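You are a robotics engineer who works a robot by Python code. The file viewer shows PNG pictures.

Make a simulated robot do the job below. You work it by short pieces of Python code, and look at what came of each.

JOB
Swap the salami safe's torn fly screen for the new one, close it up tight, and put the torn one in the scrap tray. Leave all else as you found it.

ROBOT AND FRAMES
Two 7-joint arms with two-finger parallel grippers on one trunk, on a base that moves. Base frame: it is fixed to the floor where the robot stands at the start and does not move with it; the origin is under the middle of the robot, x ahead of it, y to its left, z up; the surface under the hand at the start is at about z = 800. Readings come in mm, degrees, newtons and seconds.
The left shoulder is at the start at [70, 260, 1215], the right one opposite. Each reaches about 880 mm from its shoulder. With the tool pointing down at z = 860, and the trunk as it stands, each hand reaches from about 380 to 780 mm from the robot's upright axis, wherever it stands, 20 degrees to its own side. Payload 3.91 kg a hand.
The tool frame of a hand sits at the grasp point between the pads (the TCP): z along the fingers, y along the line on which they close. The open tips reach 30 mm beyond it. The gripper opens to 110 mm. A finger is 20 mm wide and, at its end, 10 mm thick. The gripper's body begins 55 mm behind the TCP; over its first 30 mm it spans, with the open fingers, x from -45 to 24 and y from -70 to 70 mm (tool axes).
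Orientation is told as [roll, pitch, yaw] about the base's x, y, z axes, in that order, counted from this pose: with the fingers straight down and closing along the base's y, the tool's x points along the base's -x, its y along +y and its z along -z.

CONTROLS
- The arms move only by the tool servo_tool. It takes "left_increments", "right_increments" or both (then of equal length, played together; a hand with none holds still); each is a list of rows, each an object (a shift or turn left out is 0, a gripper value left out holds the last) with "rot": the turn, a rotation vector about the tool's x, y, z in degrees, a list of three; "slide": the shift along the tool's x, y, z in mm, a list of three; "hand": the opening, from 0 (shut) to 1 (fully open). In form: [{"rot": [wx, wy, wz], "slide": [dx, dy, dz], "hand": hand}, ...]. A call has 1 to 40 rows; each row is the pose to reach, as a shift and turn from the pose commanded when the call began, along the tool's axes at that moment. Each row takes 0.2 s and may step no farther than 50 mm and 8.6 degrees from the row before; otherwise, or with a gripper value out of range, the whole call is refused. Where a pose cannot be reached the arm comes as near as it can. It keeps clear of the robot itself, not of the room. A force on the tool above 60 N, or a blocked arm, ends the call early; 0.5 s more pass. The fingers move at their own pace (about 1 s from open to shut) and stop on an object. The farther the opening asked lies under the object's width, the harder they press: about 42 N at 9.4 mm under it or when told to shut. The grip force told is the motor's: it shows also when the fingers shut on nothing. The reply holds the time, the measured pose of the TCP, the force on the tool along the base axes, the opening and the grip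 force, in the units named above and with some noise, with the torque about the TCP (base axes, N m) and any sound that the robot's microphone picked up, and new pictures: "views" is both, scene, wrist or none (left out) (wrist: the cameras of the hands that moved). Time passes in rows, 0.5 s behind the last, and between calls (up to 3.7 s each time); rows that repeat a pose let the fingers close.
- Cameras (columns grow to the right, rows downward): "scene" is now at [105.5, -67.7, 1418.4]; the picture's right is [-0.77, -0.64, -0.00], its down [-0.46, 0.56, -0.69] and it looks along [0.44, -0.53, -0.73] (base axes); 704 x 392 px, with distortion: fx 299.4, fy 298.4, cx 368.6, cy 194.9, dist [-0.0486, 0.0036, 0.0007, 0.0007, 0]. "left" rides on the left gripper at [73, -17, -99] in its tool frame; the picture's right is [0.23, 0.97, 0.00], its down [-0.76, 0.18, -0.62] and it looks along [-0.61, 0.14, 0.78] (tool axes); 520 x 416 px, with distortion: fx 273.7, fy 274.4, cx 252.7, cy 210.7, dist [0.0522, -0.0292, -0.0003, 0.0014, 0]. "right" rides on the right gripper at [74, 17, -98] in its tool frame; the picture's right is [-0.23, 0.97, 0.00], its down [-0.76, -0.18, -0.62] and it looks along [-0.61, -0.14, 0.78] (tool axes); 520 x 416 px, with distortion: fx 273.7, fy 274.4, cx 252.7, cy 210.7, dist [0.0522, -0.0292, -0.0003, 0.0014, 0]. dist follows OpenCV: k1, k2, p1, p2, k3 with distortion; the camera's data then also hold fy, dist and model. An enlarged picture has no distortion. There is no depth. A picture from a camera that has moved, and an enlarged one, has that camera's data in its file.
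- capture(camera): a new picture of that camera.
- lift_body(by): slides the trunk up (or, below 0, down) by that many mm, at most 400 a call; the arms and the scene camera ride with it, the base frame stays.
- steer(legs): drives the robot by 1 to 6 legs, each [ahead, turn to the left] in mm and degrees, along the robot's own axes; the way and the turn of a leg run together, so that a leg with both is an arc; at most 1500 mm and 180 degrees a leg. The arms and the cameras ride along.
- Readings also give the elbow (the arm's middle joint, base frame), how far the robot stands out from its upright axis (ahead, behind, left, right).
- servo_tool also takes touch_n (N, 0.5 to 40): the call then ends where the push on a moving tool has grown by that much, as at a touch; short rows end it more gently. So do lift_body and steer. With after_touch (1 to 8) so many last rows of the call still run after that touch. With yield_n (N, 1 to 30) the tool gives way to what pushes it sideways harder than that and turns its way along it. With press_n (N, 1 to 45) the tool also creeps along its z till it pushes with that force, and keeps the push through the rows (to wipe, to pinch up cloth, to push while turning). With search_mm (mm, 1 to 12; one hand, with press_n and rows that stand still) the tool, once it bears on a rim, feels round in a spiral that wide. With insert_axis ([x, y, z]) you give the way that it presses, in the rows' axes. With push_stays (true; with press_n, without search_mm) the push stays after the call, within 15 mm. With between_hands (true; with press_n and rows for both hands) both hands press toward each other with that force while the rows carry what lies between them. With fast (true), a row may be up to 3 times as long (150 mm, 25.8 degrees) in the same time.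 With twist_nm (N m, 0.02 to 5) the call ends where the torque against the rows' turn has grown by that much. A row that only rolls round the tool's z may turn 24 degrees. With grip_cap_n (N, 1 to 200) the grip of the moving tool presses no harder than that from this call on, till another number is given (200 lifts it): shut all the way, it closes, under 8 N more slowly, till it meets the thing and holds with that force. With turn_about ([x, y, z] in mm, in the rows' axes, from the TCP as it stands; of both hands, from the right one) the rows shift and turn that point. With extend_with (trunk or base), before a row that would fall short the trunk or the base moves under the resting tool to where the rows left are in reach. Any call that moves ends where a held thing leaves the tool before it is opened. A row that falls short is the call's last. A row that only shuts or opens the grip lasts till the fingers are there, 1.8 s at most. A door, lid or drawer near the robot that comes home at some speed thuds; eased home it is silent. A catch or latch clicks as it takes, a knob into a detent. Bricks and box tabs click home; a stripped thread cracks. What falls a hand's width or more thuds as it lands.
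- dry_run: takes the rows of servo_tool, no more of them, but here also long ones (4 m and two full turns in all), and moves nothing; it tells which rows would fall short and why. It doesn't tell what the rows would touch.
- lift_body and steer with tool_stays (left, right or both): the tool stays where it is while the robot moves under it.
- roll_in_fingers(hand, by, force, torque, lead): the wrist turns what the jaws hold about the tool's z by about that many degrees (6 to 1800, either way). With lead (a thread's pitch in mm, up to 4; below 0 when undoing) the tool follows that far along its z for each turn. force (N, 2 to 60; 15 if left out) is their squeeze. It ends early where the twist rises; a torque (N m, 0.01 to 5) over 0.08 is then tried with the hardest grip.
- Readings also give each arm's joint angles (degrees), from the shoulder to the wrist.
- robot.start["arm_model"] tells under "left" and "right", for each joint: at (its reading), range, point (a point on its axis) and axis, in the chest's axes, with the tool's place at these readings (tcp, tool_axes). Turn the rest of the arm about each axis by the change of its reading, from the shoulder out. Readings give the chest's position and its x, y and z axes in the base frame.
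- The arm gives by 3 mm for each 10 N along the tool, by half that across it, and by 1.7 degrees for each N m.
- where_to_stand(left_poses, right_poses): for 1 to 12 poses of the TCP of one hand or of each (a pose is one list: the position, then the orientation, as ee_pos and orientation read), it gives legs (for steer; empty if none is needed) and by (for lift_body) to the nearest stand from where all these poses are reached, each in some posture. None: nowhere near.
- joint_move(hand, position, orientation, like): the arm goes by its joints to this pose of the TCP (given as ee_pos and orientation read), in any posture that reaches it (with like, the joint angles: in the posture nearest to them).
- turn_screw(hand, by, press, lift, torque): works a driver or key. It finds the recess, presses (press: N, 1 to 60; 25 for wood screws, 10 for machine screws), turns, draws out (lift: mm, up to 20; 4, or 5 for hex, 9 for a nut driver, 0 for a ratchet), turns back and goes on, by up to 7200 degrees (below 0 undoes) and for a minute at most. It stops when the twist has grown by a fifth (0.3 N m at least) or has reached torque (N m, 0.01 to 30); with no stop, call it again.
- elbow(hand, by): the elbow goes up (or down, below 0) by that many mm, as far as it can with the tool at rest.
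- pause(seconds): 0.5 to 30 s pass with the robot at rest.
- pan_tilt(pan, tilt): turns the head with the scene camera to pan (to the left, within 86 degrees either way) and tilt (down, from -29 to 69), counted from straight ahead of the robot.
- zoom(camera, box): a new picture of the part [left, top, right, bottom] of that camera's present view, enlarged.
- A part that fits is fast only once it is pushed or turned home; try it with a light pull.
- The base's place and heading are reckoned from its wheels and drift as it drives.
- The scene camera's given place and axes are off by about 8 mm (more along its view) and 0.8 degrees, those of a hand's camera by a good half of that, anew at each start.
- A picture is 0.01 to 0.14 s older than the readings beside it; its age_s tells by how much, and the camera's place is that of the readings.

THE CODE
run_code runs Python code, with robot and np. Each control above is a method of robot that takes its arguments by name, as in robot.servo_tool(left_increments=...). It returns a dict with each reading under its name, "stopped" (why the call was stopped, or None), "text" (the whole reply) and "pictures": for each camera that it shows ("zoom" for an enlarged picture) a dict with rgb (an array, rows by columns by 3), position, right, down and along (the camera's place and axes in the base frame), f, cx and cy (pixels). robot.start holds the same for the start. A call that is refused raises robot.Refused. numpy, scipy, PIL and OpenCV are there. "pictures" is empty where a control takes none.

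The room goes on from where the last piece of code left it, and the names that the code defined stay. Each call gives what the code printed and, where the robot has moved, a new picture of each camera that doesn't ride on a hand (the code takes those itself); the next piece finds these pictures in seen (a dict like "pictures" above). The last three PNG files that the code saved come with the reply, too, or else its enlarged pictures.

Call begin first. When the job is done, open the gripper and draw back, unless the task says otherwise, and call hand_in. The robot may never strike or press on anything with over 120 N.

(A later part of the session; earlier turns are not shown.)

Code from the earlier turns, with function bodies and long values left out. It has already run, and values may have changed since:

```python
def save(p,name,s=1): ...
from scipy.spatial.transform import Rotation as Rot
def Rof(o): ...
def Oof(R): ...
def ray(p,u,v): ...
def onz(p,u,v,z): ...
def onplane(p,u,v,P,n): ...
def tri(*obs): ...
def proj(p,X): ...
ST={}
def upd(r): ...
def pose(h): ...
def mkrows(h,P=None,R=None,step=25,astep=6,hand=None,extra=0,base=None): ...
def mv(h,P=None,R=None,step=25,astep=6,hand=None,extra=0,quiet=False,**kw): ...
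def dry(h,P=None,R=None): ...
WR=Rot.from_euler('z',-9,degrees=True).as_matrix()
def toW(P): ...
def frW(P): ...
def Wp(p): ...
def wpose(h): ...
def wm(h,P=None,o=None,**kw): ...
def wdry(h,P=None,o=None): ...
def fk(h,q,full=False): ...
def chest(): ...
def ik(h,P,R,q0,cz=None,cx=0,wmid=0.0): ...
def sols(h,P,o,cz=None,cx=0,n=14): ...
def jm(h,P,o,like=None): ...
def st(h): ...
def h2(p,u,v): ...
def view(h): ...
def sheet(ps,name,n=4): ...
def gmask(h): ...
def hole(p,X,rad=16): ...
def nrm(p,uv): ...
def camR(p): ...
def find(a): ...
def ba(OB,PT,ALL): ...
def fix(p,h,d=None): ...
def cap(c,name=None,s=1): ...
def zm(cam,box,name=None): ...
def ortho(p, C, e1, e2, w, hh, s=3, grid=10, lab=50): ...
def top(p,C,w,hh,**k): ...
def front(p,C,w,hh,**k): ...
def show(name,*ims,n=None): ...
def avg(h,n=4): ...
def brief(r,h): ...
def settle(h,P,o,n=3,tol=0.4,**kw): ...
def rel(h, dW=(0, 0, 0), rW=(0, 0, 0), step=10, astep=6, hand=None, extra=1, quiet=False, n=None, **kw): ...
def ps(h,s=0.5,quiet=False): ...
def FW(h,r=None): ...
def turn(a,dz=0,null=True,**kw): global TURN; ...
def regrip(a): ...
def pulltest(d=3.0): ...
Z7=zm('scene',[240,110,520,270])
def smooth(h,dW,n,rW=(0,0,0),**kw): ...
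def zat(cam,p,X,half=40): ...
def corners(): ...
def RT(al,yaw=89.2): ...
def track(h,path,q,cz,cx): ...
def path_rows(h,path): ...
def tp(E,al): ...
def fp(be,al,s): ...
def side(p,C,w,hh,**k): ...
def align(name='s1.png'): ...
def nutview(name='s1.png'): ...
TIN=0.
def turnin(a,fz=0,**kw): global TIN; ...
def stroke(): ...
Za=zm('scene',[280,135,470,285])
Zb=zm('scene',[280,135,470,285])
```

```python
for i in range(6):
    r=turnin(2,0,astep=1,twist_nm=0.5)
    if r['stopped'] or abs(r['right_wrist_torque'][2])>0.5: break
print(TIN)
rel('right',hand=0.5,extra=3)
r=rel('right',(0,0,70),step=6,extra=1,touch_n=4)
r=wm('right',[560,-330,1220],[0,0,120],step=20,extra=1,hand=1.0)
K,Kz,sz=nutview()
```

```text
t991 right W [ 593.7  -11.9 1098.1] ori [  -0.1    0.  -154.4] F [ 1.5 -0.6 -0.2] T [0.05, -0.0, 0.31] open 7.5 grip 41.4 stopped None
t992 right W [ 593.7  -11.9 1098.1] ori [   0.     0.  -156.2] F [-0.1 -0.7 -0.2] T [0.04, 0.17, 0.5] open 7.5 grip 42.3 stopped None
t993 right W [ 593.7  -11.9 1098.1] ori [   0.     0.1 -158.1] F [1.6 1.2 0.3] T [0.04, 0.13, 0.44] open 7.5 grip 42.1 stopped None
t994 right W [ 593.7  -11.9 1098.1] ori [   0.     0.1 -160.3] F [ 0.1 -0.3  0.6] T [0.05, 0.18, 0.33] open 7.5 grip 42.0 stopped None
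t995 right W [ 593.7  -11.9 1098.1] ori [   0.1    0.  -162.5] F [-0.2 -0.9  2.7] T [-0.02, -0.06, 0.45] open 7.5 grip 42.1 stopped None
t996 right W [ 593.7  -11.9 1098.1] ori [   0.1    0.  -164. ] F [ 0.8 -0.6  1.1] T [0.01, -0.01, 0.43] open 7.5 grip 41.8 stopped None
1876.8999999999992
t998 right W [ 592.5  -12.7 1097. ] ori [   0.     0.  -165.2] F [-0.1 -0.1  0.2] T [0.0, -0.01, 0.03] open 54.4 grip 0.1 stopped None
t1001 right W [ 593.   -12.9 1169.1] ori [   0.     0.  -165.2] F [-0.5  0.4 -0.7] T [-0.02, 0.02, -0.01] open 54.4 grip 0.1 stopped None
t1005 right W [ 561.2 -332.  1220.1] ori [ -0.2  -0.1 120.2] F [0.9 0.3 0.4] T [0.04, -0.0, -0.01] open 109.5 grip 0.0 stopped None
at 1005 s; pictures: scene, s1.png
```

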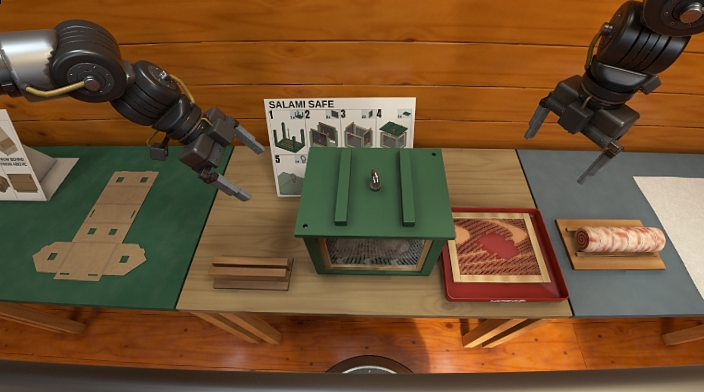

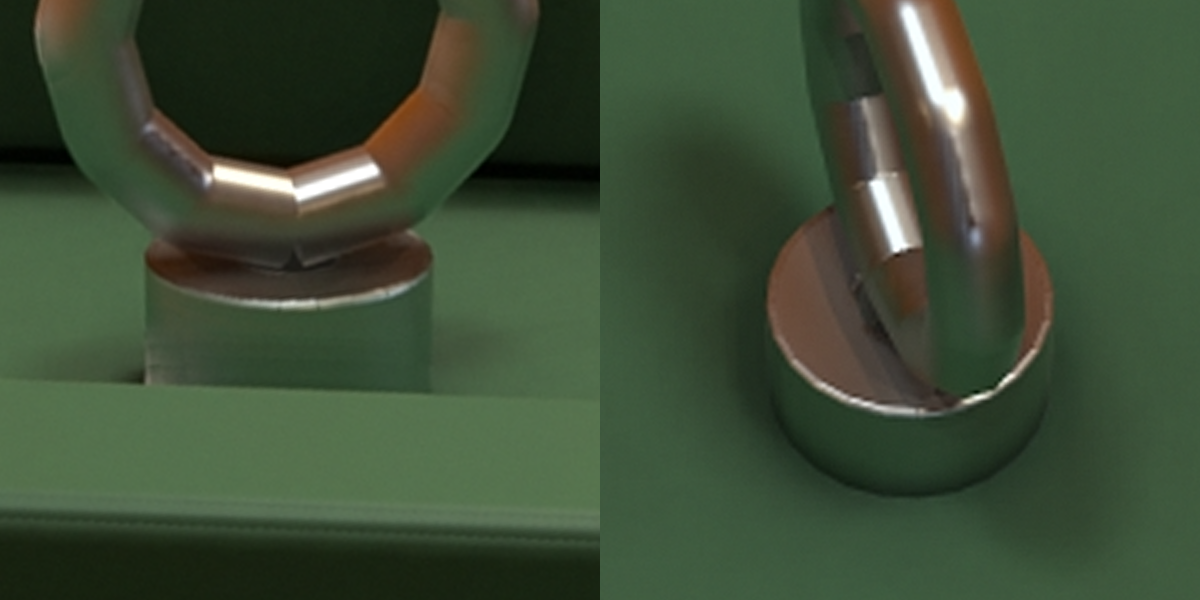

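```python
r=wm('left',[540,380,1230],[0,0,-90],step=15,astep=4,extra=1)
Rv=Rot.from_euler('z',22,degrees=True).as_matrix()@Rof([0,-62,0])
P=[395,-85,1095]
r=wm('right',[470,-330,1200],[0,0,40],step=20,extra=1); st('right')
rows=mkrows('right',frW(P),WR@Rv,15,4); print(robot.dry_run(right_increments=rows)['text'])
q=np.array(ST['right_joint angles']); p0,Rc=wpose('right')
from scipy.spatial.transform import Slerp
sl=Slerp([0,1],Rot.from_matrix([Rc,Rv]))
for s in np.linspace(0,1,6):
    Pp=p0+(np.array(P)-p0)*s; Rr=sl(s).as_matrix(); print(Pp,'tips',Pp+30*Rr[:,2]+65*Rr[:,1],Pp+30*Rr[:,2]-65*Rr[:,1],'cam',Pp+Rr@[74,17,-98])
Zb=zm('scene',[280,135,470,285]); show('s1.png',top(Zb,[593,-13,1054],360,280,s=2),top(Z7,[593,-13,1054],360,280,s=2))
```

```text
t1008 left W [ 540.9  379.9 1230.6] ori [  0.1   0.  -90. ] F [-0.3 -0.2  0.3] T [-0.01, -0.02, 0.04] open 110.0 grip 0.0 stopped None
t1011 right W [ 470.1 -327.7 1198.4] ori [-0.2  0.1 39.7] F [-0.6  1.  -0.1] T [-0.0, 0.01, -0.01] open 109.5 grip 0.1 stopped None
   q [126.5, 50.0, -121.7, 135.3, -72.5, 14.0, 131.3] elbow [ 369.5 -535.6 1526.4] chest z 1380.5
right hand would fall short: row 4, 5, 6, 7, 8, 9, 10, 11, 12, 13, 14, 15, 16, 17, 18, 19 (row 4: joint 3, 4 at its end (1 is at the shoulder); short by 12.0 mm and 3.0 degrees; the last pose is in reach with the trunk moved by -450.0 mm; with extend_with the robot looks for a place from which the rows are in reach)
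[ 470.1 -327.7 1198.4] tips [ 428.7 -277.8 1168.2] [ 511.7 -377.8 1168.6] cam [ 402.3 -361.5 1296.5]
[ 455.1 -279.1 1177.7] tips [ 422.3 -223.7 1146.5] [ 499.3 -328.4 1150.4] cam [ 368.6 -318.7 1257.2]
[ 440.1 -230.6 1157. ] tips [ 416.2 -170.2 1127. ] [ 486.4 -279.5 1132.6] cam [ 338.5 -272.6 1214.3]
[ 425.1 -182.1 1136.4] tips [ 410.  -117.4 1109.7] [ 472.9 -231.  1115.3] cam [ 312.7 -223.2 1168.9]
[ 410.  -133.5 1115.7] tips [ 403.1  -65.5 1094.4] [ 458.7 -183.  1098.1] cam [ 291.9 -170.5 1122.3]
[ 395.  -85. 1095.] tips [ 395.2  -14.8 1080.9] [ 443.9 -135.3 1080.9] cam [ 276.2 -114.7 1075.7]
at 1011 s; pictures: scene, s1.png
```

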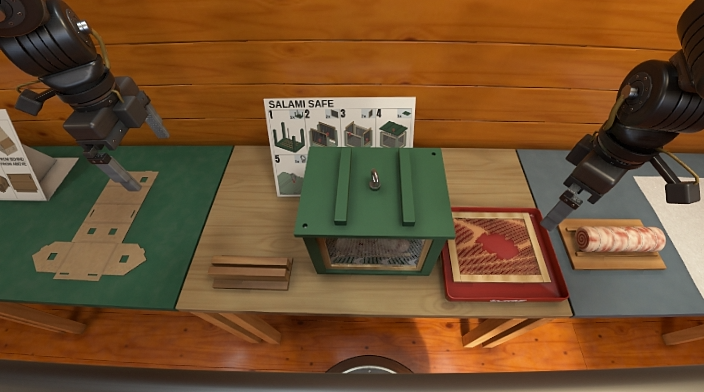

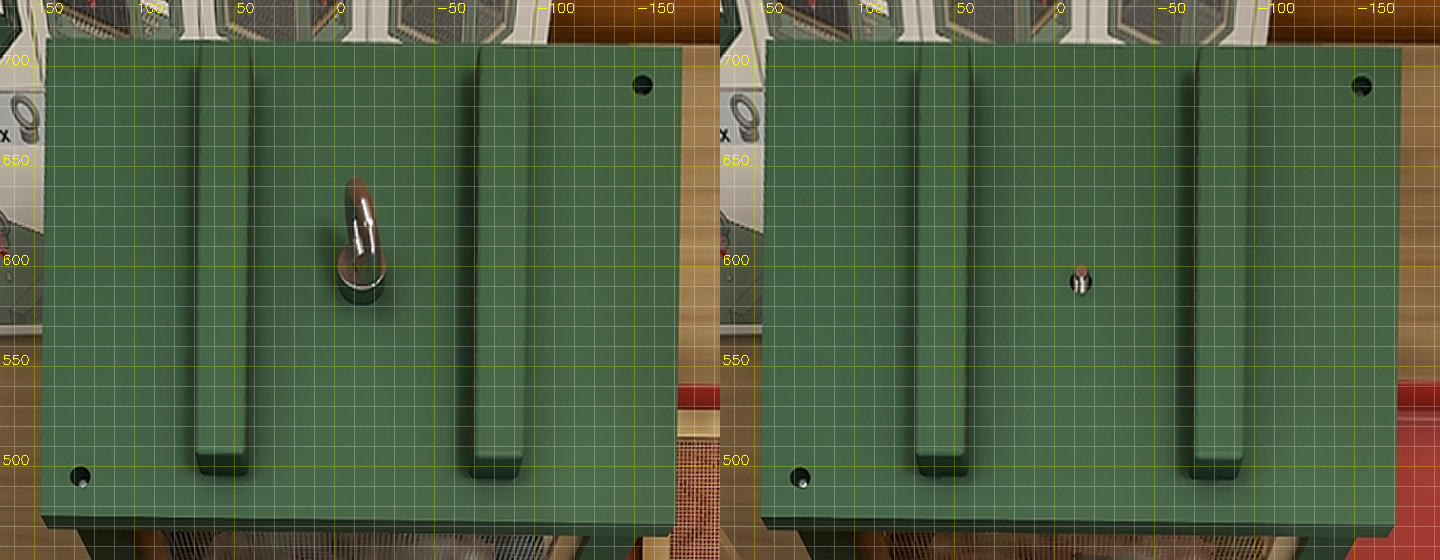

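```python
r=upd(robot.steer(legs=[[-400,0]])); print(r['stopped'],r['stands out'],toW(r['chest position']),wpose('left')[0],wpose('right')[0])
r=upd(robot.lift_body(by=-400)); print(r['stopped'])
r=upd(robot.lift_body(by=-105)); print(r['stopped'],wpose('left')[0],wpose('right')[0])
r=upd(robot.pan_tilt(pan=0,tilt=8))
s=cap('scene'); print(s['position'])
zat('scene',s,[593,-13,1065],30); save(zat('scene',s,[593,-13,1065],30),'s1.png'); save(zat('scene',s,[490,-13,935],125),'s2.png',1.5)
```

```text
None [534.0, 284.0, 617.0, 610.0] [-317.6   -1.1 1381.9] [ 145.2  379.4 1231.1] [  73.6 -327.6 1198.5]
None
None [143.4 381.4 726.1] [  73.4 -327.5  692.9]
[-172.    -2.1 1148.2]
at 1023 s; pictures: scene, s1.png, s2.png
```

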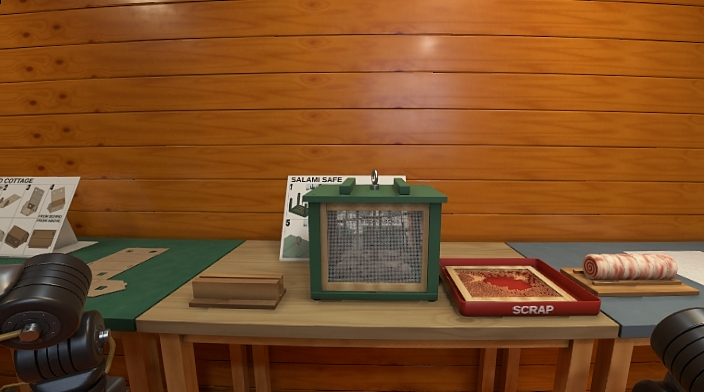

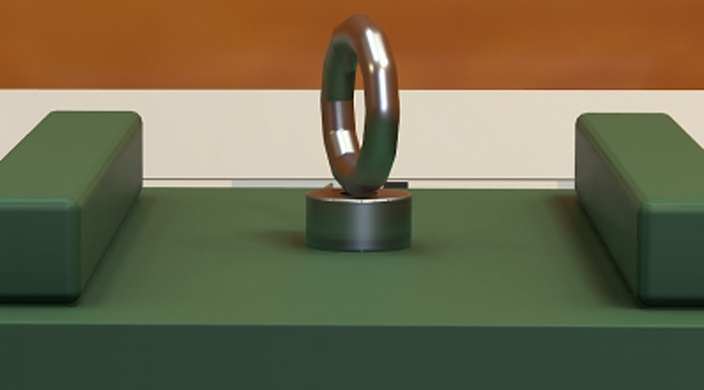

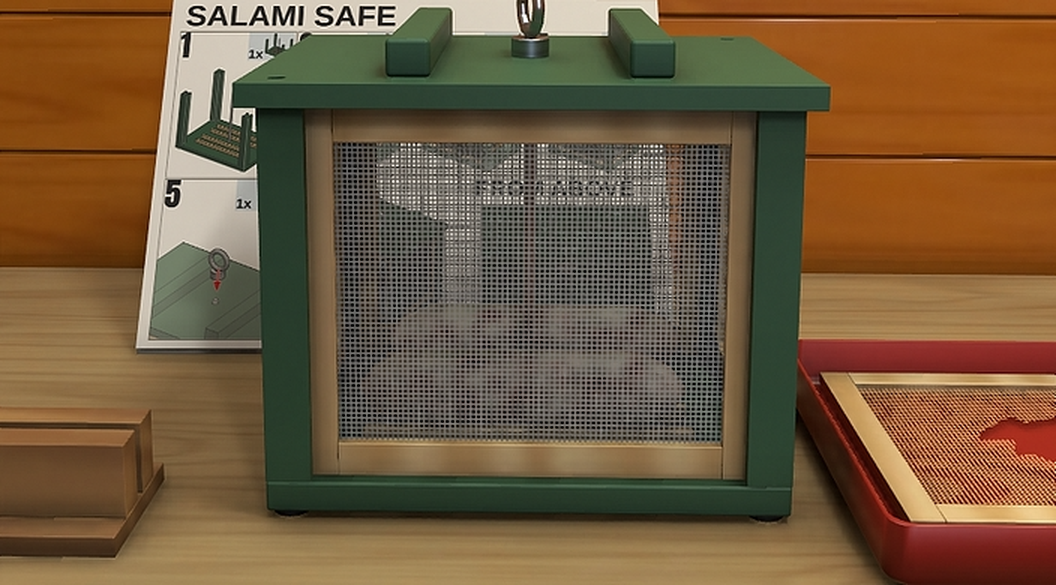

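```python
r=upd(robot.lift_body(by=340)); brief(r,'left'); brief(r,'right')
r=upd(robot.pan_tilt(pan=0,tilt=32))
z=zm('scene',[170,130,620,330],'s1.png')
```

```text
t1028 left W [ 144.7  379.9 1065.7] ori [  0.   0. -90.] F [ 0.6  0.1 -0.1] T [0.01, 0.03, -0.02] open 110.0 grip 0.1 stopped None
t1028 right W [  73.3 -327.4 1033.3] ori [-0.2  0.3 40. ] F [ 0.5  0.1 -0.4] T [0.0, -0.02, 0.01] open 109.5 grip 0.1 stopped None
at 1030 s; pictures: scene, s1.png
```

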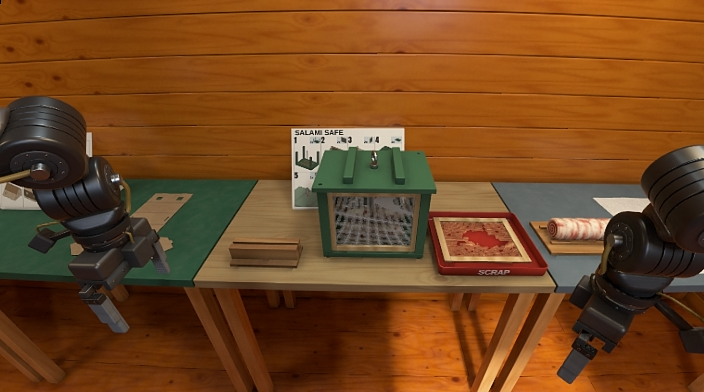

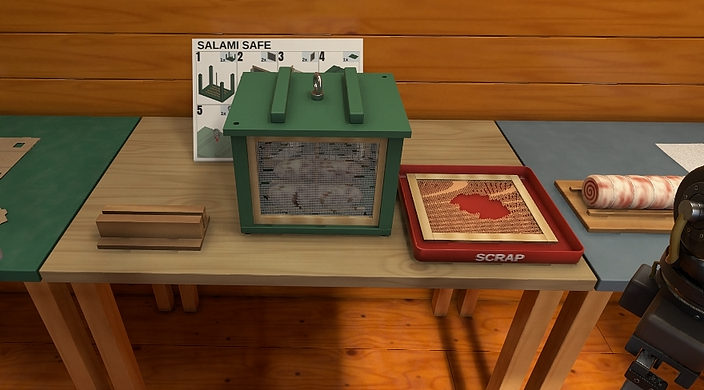

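Request:
hand_in()

```text
Handed in.
```

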